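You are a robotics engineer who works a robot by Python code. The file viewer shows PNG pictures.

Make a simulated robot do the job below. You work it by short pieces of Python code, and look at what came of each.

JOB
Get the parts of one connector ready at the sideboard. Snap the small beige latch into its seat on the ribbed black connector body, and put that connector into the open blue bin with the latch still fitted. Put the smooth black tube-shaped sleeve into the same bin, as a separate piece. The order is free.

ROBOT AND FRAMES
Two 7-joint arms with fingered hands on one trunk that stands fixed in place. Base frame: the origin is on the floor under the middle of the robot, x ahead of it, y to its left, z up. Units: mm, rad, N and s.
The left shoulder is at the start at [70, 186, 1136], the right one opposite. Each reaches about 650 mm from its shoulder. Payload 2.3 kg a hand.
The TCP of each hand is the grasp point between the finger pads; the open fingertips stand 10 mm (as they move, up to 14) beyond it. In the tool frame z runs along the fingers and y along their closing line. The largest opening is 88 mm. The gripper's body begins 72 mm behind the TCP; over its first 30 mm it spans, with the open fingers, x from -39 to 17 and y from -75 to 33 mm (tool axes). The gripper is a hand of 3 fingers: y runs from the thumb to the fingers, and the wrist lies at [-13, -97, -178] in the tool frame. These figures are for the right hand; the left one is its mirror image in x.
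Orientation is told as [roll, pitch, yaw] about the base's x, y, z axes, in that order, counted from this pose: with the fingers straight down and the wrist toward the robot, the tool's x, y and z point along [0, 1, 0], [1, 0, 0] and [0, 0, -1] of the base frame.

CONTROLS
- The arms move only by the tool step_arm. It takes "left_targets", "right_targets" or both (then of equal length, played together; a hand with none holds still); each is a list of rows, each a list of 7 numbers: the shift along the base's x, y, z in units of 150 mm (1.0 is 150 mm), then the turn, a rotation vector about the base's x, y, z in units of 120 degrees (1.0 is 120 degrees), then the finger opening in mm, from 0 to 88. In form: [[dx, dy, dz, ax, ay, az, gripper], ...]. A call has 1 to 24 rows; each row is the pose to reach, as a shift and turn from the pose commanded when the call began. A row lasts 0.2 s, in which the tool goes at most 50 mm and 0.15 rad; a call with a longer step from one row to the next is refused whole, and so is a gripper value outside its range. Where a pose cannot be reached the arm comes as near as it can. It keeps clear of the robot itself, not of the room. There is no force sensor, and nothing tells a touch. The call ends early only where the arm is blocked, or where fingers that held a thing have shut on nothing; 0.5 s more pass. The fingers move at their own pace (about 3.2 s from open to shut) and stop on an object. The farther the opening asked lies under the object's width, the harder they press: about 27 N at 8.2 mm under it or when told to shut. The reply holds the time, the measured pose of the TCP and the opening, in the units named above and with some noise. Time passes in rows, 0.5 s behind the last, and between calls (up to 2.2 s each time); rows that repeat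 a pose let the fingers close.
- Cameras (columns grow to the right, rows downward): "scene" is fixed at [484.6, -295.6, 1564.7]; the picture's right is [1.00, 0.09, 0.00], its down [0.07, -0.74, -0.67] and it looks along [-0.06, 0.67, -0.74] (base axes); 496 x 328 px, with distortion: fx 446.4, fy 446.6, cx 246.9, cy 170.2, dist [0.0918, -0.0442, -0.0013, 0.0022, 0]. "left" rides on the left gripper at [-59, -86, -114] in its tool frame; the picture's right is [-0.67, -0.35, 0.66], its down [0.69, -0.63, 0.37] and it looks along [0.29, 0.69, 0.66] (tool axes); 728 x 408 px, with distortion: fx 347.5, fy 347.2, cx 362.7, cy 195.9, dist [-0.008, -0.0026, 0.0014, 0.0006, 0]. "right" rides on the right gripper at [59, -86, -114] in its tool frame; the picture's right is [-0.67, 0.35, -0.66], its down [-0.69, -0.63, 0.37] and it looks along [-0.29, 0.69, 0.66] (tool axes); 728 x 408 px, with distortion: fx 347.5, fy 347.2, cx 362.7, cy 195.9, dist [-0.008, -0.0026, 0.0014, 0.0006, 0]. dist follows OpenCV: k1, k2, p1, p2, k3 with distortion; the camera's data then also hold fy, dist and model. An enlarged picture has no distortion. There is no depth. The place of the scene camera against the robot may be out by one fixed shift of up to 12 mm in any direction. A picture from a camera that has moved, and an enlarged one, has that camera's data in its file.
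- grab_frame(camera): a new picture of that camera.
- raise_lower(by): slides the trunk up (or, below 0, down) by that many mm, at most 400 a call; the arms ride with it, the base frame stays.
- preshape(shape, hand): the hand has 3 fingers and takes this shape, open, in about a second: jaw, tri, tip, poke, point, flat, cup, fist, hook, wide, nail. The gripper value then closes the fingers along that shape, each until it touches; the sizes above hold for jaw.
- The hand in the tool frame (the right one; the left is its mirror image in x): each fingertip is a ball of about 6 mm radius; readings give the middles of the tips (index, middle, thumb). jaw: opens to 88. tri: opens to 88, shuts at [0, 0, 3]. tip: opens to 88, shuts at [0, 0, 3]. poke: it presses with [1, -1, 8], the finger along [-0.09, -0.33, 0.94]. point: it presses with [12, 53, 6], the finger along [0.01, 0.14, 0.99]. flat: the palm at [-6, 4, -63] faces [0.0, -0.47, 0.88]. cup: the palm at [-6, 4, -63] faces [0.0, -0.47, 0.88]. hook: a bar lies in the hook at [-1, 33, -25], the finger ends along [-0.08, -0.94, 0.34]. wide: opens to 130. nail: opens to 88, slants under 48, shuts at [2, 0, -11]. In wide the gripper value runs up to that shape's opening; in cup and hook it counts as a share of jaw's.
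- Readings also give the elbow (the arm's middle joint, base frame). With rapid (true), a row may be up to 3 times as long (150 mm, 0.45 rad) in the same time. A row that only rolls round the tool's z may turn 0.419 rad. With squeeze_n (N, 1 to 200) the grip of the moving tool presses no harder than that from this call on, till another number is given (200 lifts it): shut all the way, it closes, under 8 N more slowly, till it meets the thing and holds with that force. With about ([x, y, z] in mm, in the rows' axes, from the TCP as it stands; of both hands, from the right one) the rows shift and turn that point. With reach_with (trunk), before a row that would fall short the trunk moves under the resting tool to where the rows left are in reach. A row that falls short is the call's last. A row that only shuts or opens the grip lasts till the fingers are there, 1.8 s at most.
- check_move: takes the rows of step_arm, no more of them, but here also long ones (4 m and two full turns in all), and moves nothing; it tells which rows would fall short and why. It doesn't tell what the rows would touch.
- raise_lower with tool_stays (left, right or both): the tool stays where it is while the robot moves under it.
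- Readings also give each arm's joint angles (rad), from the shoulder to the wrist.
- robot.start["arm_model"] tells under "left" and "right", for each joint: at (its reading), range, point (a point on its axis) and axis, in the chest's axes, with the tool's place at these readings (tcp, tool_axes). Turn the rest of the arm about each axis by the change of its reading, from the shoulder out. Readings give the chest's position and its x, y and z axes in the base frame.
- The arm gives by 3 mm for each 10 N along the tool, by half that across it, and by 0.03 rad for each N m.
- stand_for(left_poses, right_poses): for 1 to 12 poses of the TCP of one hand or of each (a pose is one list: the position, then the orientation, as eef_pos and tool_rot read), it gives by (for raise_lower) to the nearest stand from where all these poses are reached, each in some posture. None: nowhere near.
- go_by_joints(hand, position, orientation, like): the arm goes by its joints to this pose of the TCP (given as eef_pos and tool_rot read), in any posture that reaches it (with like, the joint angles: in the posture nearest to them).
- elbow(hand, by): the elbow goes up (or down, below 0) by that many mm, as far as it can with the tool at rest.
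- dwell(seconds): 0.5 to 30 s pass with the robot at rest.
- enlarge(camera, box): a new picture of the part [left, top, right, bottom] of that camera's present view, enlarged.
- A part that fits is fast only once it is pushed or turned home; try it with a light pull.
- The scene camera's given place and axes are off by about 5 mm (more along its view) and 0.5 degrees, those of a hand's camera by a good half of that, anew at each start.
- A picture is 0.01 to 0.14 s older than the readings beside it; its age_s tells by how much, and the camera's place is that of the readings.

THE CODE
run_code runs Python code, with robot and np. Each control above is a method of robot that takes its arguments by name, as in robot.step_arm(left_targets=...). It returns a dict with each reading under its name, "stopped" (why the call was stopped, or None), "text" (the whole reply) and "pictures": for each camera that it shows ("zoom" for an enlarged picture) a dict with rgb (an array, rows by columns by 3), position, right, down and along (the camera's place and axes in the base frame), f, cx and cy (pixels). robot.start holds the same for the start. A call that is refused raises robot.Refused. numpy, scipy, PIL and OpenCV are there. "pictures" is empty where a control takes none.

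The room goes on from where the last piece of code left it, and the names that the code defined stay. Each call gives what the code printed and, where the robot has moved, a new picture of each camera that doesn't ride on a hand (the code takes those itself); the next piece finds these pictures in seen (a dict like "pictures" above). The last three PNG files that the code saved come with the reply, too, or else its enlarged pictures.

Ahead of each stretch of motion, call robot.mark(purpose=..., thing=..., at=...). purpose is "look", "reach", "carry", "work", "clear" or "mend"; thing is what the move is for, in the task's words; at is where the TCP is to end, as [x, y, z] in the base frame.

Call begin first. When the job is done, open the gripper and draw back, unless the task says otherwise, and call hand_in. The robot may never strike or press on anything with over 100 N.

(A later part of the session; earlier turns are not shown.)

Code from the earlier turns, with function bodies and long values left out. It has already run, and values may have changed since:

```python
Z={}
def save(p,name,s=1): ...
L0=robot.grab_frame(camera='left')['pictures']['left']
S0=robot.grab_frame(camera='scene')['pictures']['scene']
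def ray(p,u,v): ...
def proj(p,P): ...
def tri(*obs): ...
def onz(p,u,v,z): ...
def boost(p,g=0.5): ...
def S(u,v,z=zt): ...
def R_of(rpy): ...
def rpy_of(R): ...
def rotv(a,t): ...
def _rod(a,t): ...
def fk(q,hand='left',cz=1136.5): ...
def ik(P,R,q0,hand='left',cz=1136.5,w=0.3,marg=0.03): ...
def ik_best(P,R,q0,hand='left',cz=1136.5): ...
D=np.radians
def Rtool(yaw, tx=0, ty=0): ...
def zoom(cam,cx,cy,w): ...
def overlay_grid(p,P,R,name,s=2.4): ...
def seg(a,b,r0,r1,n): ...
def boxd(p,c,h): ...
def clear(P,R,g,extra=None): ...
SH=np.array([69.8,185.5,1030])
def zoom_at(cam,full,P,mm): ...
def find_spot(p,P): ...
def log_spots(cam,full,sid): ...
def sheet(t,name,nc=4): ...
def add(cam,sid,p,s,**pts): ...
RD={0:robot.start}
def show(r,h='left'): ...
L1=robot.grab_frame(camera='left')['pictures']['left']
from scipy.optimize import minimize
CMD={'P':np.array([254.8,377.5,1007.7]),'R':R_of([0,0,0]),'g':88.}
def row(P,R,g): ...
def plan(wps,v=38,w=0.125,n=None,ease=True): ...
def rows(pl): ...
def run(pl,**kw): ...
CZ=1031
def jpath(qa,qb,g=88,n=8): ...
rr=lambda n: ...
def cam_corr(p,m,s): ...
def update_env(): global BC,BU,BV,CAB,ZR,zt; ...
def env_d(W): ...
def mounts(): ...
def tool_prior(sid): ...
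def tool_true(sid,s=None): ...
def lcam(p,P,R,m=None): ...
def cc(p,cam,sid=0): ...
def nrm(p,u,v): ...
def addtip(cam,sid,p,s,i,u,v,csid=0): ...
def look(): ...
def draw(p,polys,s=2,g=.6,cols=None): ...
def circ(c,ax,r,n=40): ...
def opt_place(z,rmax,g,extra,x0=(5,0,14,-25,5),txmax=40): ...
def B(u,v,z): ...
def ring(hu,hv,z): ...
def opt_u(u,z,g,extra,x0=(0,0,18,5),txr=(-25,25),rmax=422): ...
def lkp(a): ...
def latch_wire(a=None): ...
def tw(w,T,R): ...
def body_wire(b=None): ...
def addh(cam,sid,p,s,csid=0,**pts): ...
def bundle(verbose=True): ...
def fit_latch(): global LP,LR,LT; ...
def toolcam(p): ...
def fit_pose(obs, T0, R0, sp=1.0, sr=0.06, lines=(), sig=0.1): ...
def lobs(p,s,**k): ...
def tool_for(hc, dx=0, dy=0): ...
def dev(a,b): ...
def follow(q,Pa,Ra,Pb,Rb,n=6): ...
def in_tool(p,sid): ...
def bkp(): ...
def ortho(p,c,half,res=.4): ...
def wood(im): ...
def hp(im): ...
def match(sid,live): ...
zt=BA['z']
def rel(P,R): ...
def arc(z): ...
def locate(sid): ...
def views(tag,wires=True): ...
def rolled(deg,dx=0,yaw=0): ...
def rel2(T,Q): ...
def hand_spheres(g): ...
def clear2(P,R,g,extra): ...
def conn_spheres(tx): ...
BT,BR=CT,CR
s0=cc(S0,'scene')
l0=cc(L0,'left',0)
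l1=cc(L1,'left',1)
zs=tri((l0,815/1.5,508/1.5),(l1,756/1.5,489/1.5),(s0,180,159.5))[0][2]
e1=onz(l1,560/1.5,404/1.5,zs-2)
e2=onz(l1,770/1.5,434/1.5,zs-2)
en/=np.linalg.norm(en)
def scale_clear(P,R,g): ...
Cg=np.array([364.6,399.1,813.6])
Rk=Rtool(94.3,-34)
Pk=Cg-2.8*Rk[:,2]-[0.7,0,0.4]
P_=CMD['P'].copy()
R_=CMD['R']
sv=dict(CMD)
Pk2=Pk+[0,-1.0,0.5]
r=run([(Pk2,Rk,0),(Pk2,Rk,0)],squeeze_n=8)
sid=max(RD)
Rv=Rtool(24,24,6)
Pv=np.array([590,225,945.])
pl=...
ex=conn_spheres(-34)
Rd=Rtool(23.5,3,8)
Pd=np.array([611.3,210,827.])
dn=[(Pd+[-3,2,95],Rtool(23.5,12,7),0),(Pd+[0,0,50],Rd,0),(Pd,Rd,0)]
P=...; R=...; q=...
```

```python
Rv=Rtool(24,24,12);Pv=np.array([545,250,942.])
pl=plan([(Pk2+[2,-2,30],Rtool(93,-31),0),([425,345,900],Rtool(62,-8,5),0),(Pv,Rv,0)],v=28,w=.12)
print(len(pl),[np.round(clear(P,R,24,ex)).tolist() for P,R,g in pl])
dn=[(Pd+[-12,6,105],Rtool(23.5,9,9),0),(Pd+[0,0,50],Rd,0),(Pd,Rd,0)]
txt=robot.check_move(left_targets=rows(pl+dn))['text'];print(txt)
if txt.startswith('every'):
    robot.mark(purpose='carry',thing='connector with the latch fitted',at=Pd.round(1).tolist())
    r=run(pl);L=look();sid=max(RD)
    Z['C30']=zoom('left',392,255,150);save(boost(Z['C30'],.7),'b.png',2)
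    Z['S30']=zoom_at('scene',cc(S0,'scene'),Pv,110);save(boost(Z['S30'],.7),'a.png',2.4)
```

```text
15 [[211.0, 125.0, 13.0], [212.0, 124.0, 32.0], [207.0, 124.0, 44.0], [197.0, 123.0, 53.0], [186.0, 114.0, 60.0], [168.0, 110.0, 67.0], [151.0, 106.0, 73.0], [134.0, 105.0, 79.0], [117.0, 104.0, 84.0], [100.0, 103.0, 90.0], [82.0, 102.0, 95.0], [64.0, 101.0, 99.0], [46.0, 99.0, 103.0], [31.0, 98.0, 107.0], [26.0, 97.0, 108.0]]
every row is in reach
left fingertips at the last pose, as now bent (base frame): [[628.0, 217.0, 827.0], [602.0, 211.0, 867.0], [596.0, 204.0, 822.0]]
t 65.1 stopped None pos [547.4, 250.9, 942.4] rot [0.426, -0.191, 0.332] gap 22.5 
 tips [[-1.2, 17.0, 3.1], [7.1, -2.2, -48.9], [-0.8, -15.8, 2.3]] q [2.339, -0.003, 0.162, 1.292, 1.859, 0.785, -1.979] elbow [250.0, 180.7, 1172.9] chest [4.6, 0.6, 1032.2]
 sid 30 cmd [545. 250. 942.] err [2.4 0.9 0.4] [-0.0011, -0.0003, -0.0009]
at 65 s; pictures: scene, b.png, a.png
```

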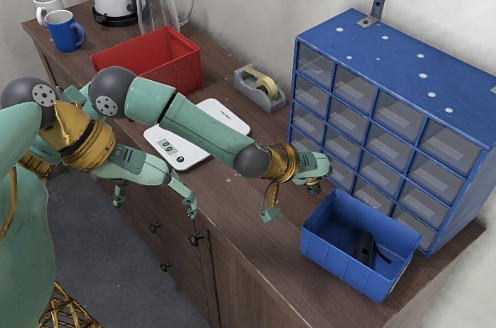

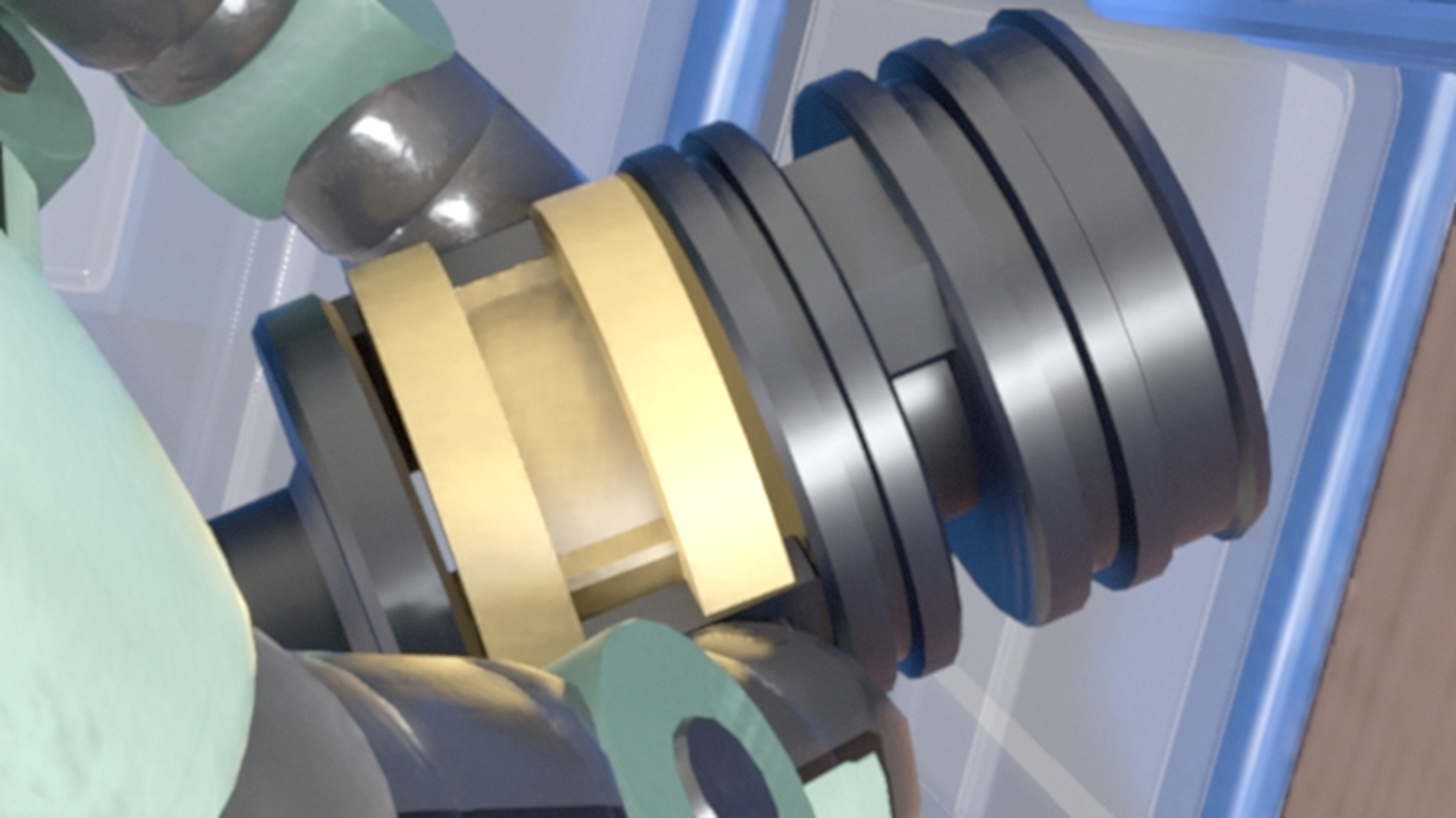

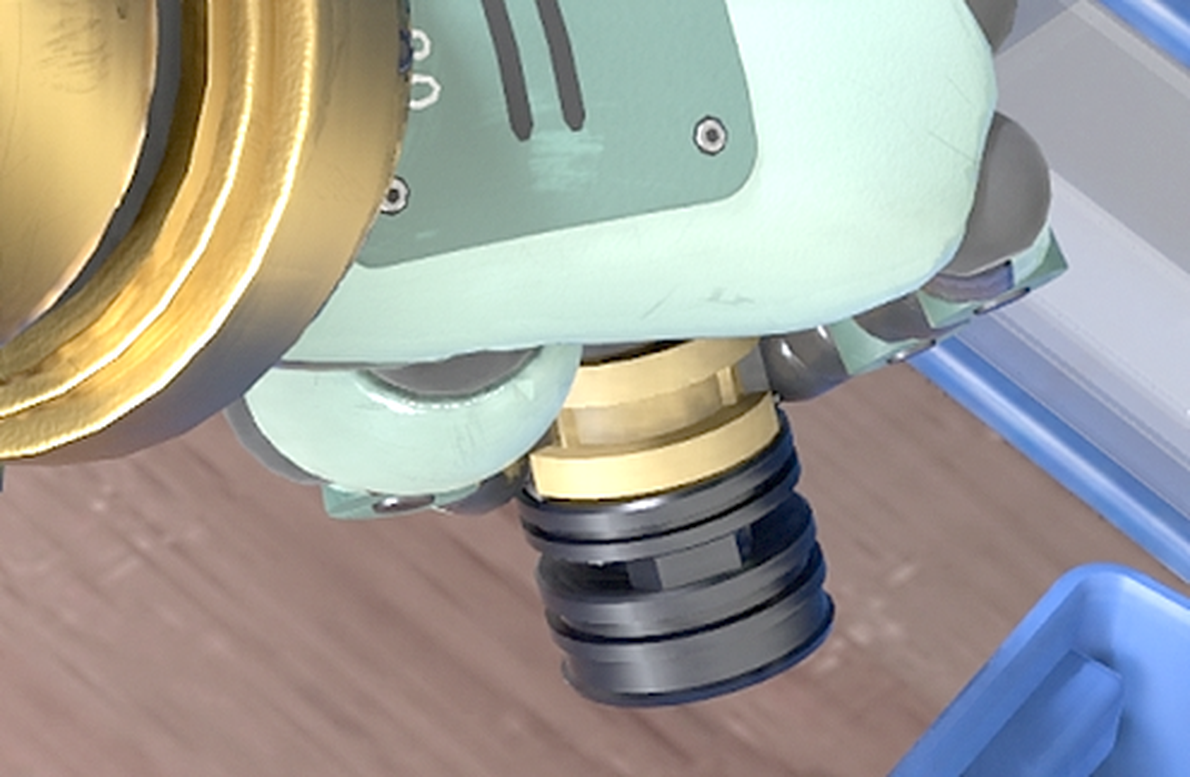

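```python
Rd=Rtool(23,0,7);xh=np.array([-np.sin(D(23)),np.cos(D(23)),0])
Pe=np.array([610.5,208.5,829.5]);Pt=Pe-6*xh+[0,0,4.5]
pl=plan([([590,220,945],Rtool(23.5,11,10),0),(Pt+[-2,2,75],Rtool(23,1,7),0),(Pt+[0,0,14],Rd,0)],v=22,w=.1)+[(Pt+[0,0,6],Rd,0),(Pt+[0,0,1],Rd,0)]
print([np.round(clear2(P,R,24,ex)).tolist() for P,R,g in pl],np.round(clear2(Pe,Rd,34,conn_spheres(-10))))
txt=robot.check_move(left_targets=rows(pl+[(Pe,Rd,0)]))['text'];print(txt)
if txt.startswith('every') and min(min(clear2(P,R,24,ex)) for P,R,g in pl)>3.5:
    robot.mark(purpose='carry',thing='connector with the latch fitted',at=Pe.round(1).tolist())
    r=run(pl);L=look();sid=max(RD)
    Z['S31']=zoom_at('scene',cc(S0,'scene'),Pt+[0,0,20],240);save(boost(Z['S31'],.6),'a.png',2.4)
    save(boost(L,.6),'b.png',1.7)
```

```text
[[23.0, 115.0], [25.0, 103.0], [34.0, 94.0], [40.0, 82.0], [34.0, 60.0], [24.0, 42.0], [15.0, 26.0], [12.0, 12.0], [8.0, 7.0], [7.0, 5.0], [7.0, 4.0]] [7. 7.]
every row is in reach
left fingertips at the last pose, as now bent (base frame): [[627.0, 214.0, 829.0], [601.0, 212.0, 878.0], [597.0, 201.0, 826.0]]
t 67.8 stopped None pos [617.1, 202.9, 833.7] rot [0.001, -0.12, 0.401] gap 22.5 
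 tips [[-1.2, 17.0, 3.1], [7.1, -2.2, -48.9], [-0.8, -15.8, 2.3]] q [1.813, 0.082, 0.377, 0.7, 1.984, 0.62, -2.056] elbow [295.3, 199.6, 1063.5] chest [4.4, 1.9, 1032.3]
 sid 31 cmd [612.84 202.98 835.  ] err [ 4.26 -0.08 -1.3 ] [0.0001, 0.0024, -0.0003]
at 68 s; pictures: scene, a.png, b.png
```

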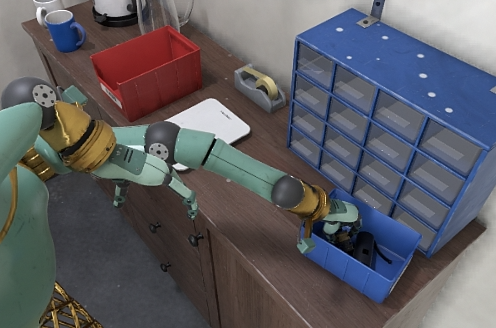

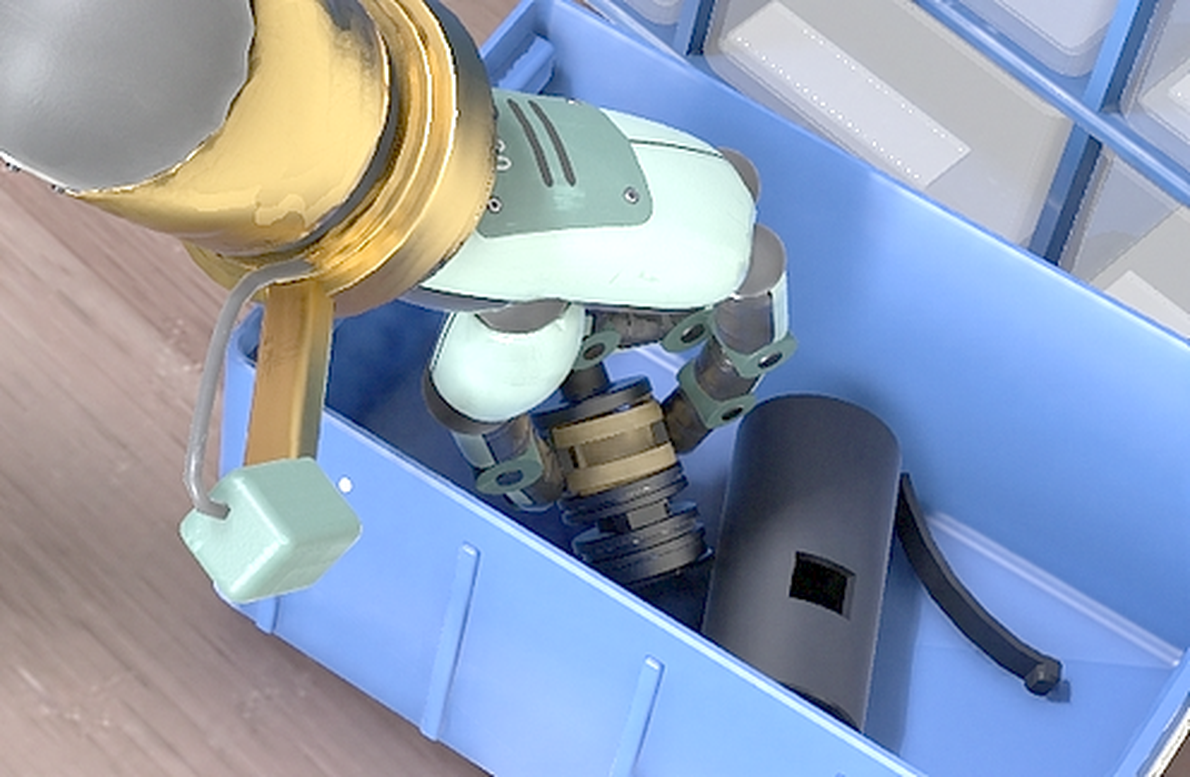

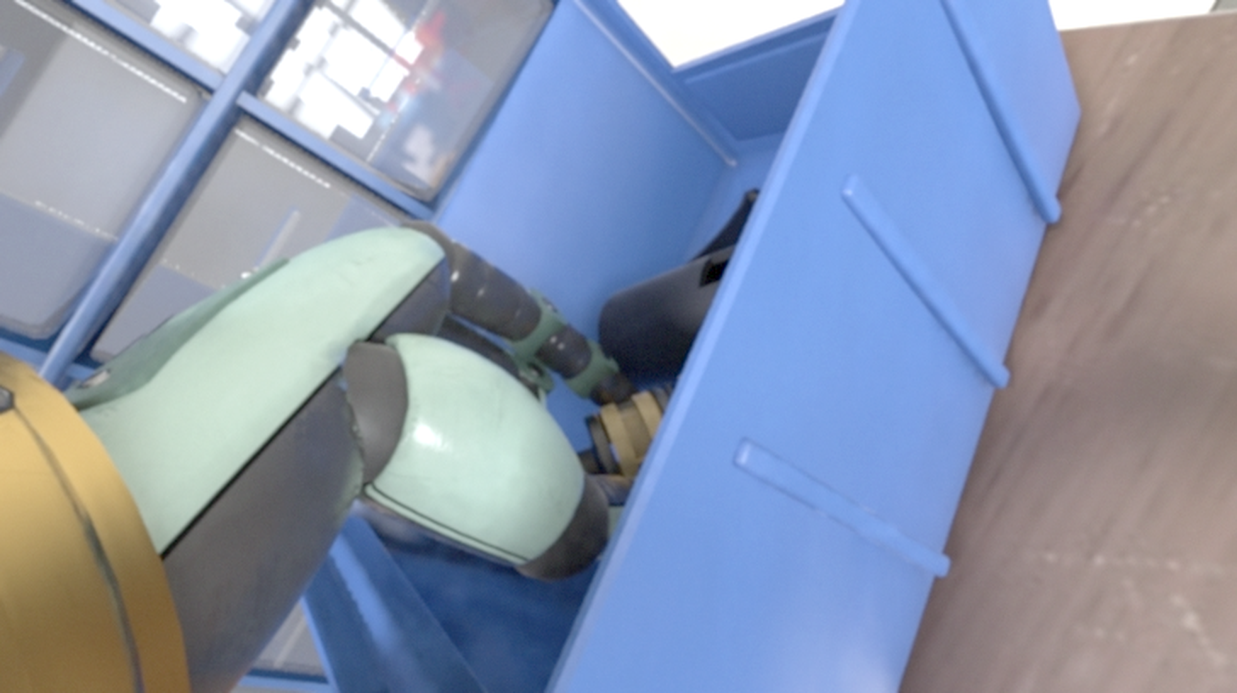

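```python
o=np.array([4.2,0,-1.3]);Pa=np.array([611.5,210,827.5])
print(np.round(clear2(Pa,Rd,34,conn_spheres(-12))))
P_=CMD['P'].copy();Pe=Pa-o
r=run([(P_+(Pe-P_)*[.45,.45,.35],Rd,0),(P_+(Pe-P_)*[.8,.8,.7],Rd,0),(Pe,Rd,0)])
z=zoom_at('scene',cc(S0,'scene'),Pt+[5,0,0],140);save(boost(z,.6),'c.png',2)
robot.mark(purpose='clear',thing='connector with the latch fitted',at=[530,240,975])
Pu=Pe+[-5,0,115]
sv=dict(CMD);CMD.update(P=Pe,g=35);pl=plan([(Pe+[0,-1,45],Rd,35),(Pu,Rtool(20,0,7),35)],v=26);CMD.update(sv)
print([np.round(clear2(P+o,R,34,np.zeros((0,4)))).tolist() for P,R,g in pl])
r=run([(Pe,Rd,35)]+pl);L=look();sid=max(RD)
Z['S33']=zoom_at('scene',cc(S0,'scene'),[622,200,825],150);save(boost(Z['S33'],.55),'a.png',2.4)
Z['L33']=zoom_at('left',cc(L,'left',sid),[620,203,820],170);save(boost(Z['L33'],.55),'b.png',2)
```

```text
[7. 6.]
t 68.8 stopped None pos [611.1, 209.1, 829.5] rot [0.001, -0.124, 0.402] gap 22.9 
 tips [[-1.2, 17.0, 3.1], [7.1, -2.2, -48.9], [-0.8, -15.3, 2.3]] q [1.848, 0.099, 0.33, 0.801, 1.944, 0.564, -1.974] elbow [294.7, 198.4, 1073.9] chest [4.0, 1.9, 1032.3]
 sid 32 cmd [607.3 210.  828.8] err [ 3.8 -0.9  0.7] [0.0016, -0.0013, 0.0007]
[[7.0, 11.0], [6.0, 27.0], [12.0, 47.0], [23.0, 68.0], [38.0, 91.0], [47.0, 102.0]]
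t 72.2 stopped None pos [602.8, 209.3, 940.7] rot [-0.001, -0.117, 0.349] gap 35.0 
 tips [[-0.5, 23.5, 2.4], [7.4, -2.8, -39.8], [0.4, -24.0, 2.7]] q [2.122, 0.173, 0.454, 0.857, 2.084, 0.759, -2.271] elbow [274.7, 215.5, 1133.0] chest [4.0, 2.0, 1032.3]
 sid 33 cmd [602.3 210.  943.8] err [ 0.5 -0.7 -3.1] [-0.0027, 0.0045, -0.0002]
at 72 s; pictures: scene, c.png, a.png, b.png
```

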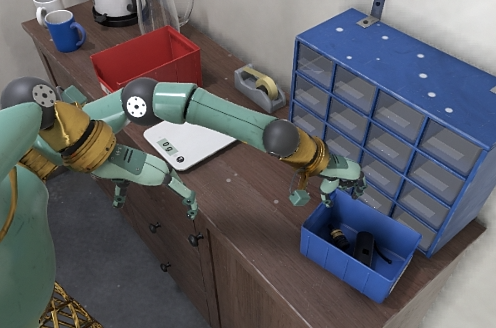

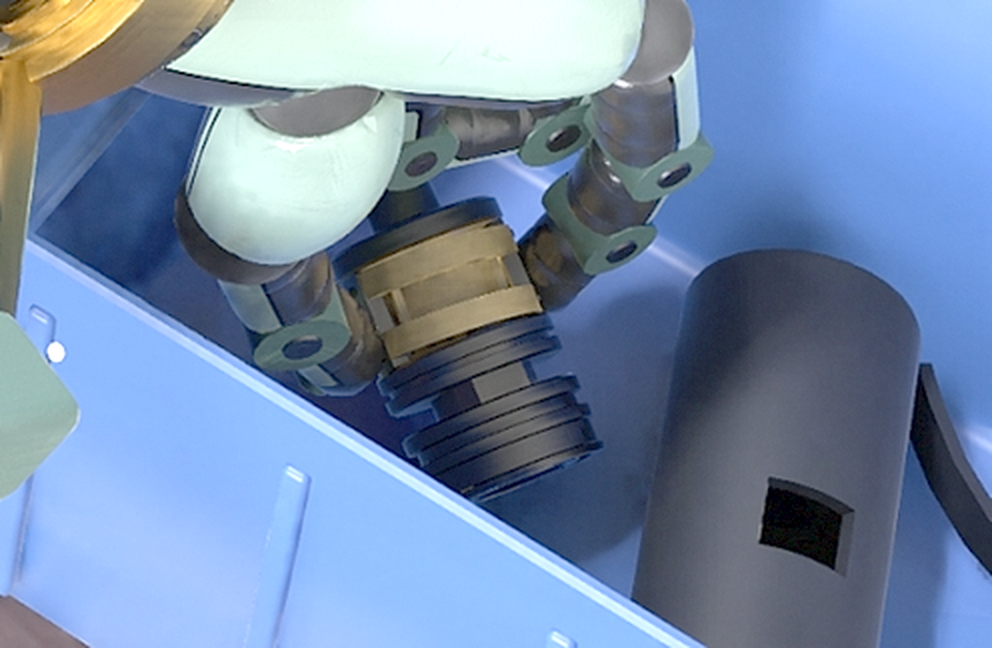

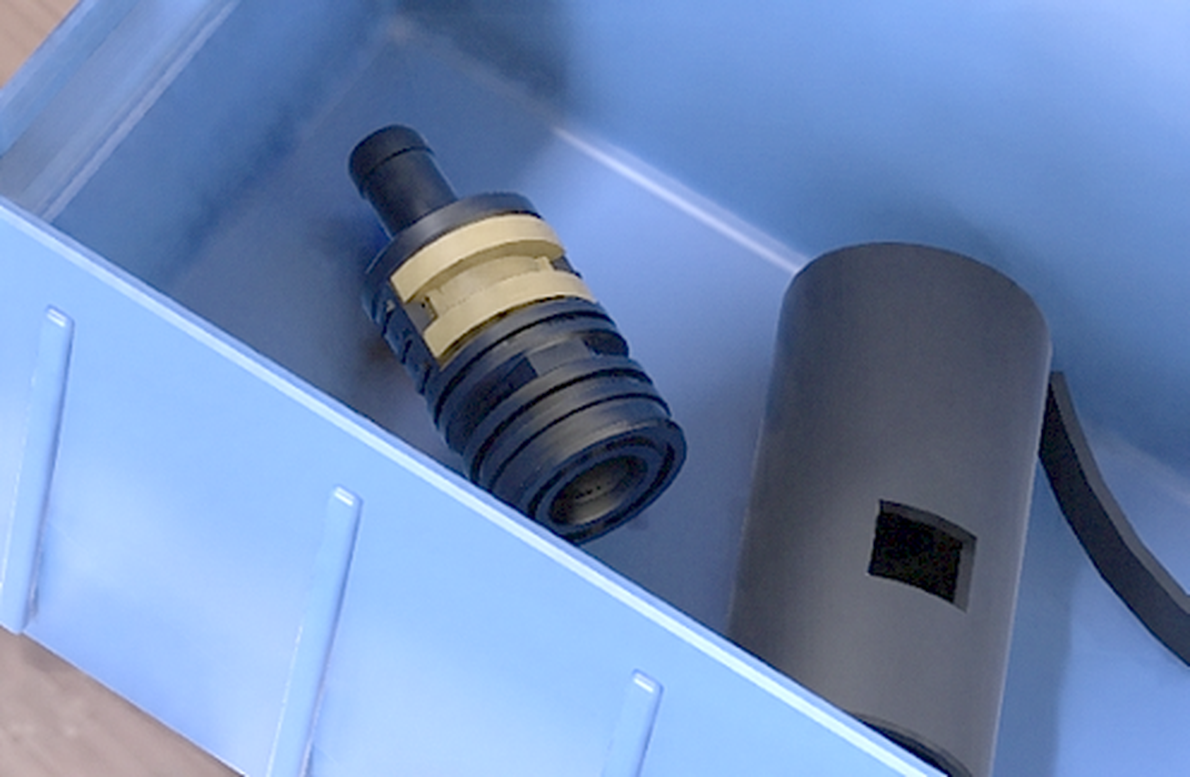

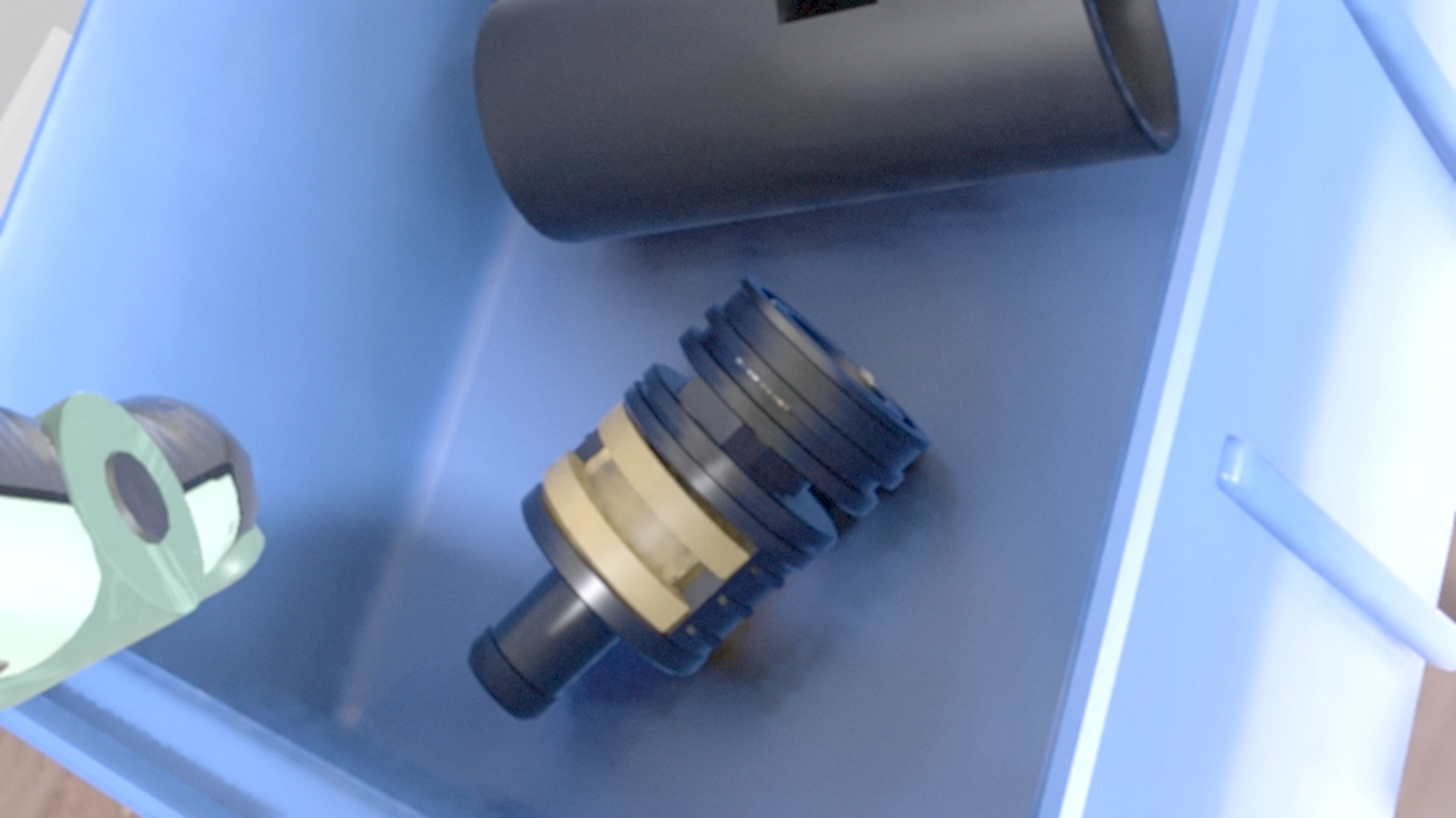

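```python
Pz=np.array([480,235,1000.]);Rz=Rtool(20,0,7)
pl=plan([(Pz,Rz,88)],n=7)
txt=robot.check_move(left_targets=rows(pl))['text'];print(txt,[np.round(clear(P,R,88)).tolist() for P,R,g in pl])
if txt.startswith('every'):
    robot.mark(purpose='clear',thing='open blue bin',at=Pz.tolist())
    r=run(pl)
z=zoom_at('scene',cc(S0,'scene'),[635,190,840],260);save(boost(z,.65),'a.png',2)
S1=robot.grab_frame(camera='scene')['pictures']['scene'];save(np.hstack([S0['rgb'],S1['rgb']]),'b.png',1.5)
```

```text
every row is in reach
left fingertips at the last pose, as now bent (base frame): [[502.0, 243.0, 1000.0], [470.0, 240.0, 1039.0], [458.0, 227.0, 994.0]] [[44.0, 68.0, 132.0], [56.0, 79.0, 141.0], [72.0, 91.0, 151.0], [85.0, 102.0, 160.0], [95.0, 114.0, 169.0], [109.0, 125.0, 179.0], [117.0, 131.0, 183.0]]
t 74.7 stopped None pos [477.7, 235.3, 1001.7] rot [-0.001, -0.117, 0.349] gap 88.2 
 tips [[0.1, 50.5, 2.3], [8.0, -2.7, -39.2], [-0.4, -49.6, 0.4]] q [2.81, 0.337, 0.239, 1.735, 1.963, 0.663, -2.002] elbow [160.9, 257.2, 1227.3] chest [3.3, 2.0, 1032.3]
 sid 34 cmd [ 480.  235. 1000.] err [-2.3  0.3  1.7] [-0.0027, 0.0045, -0.0002]
at 75 s; pictures: scene, a.png, b.png
```

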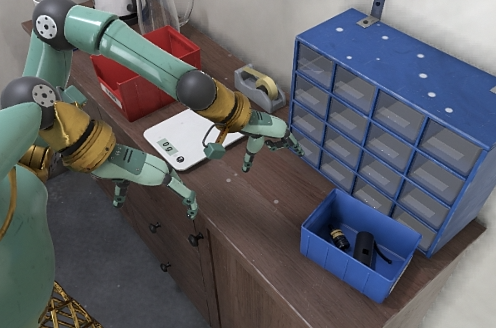

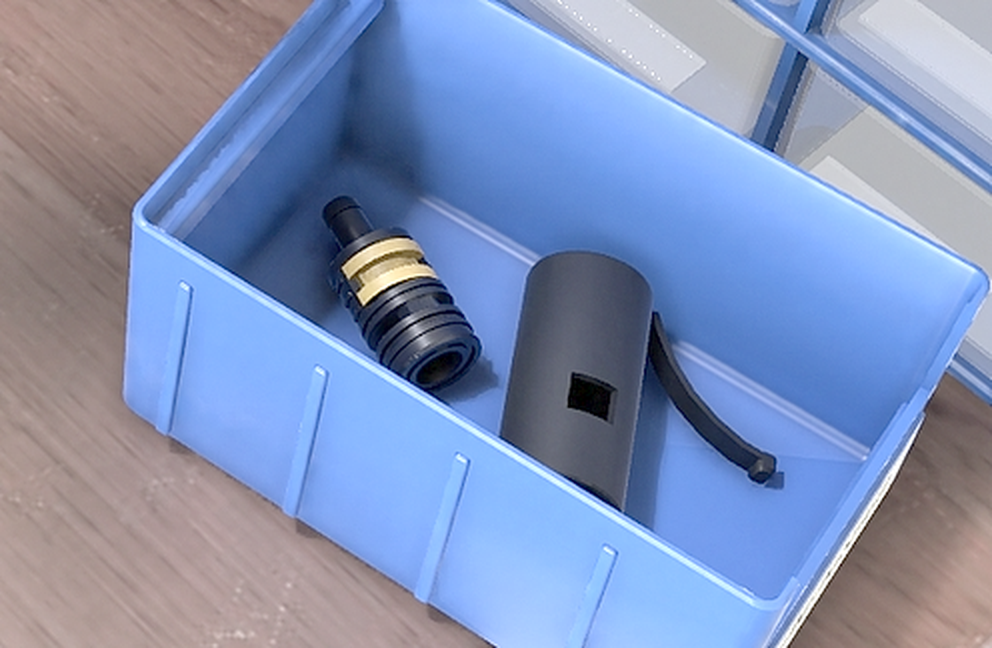

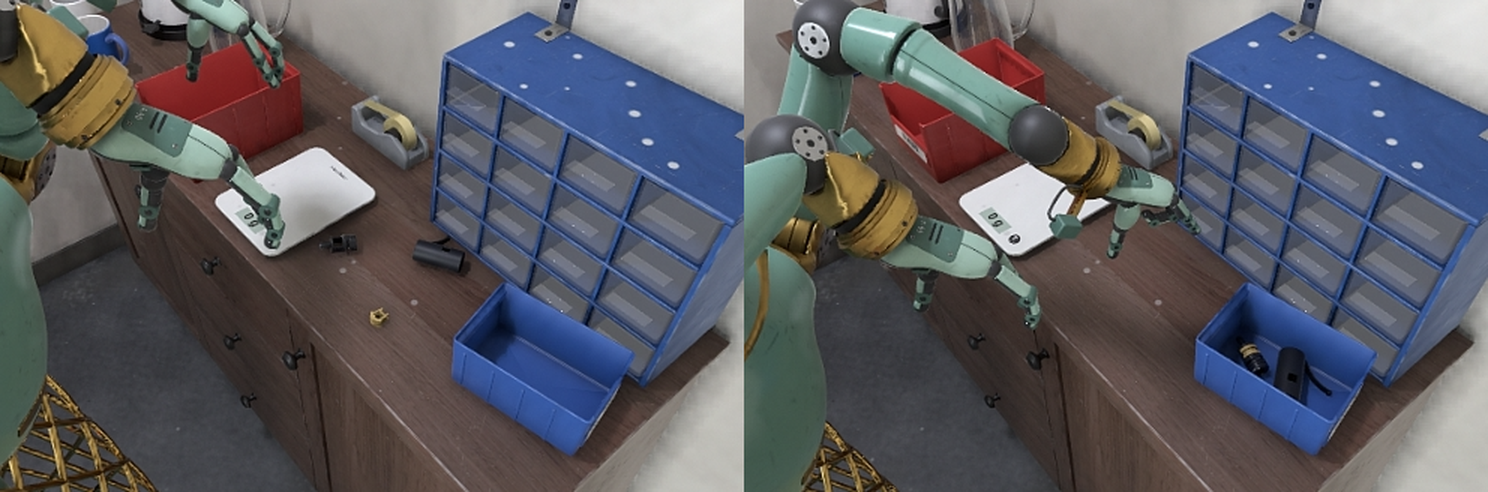

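Request:
hand_in()

```text
Handed in.
```

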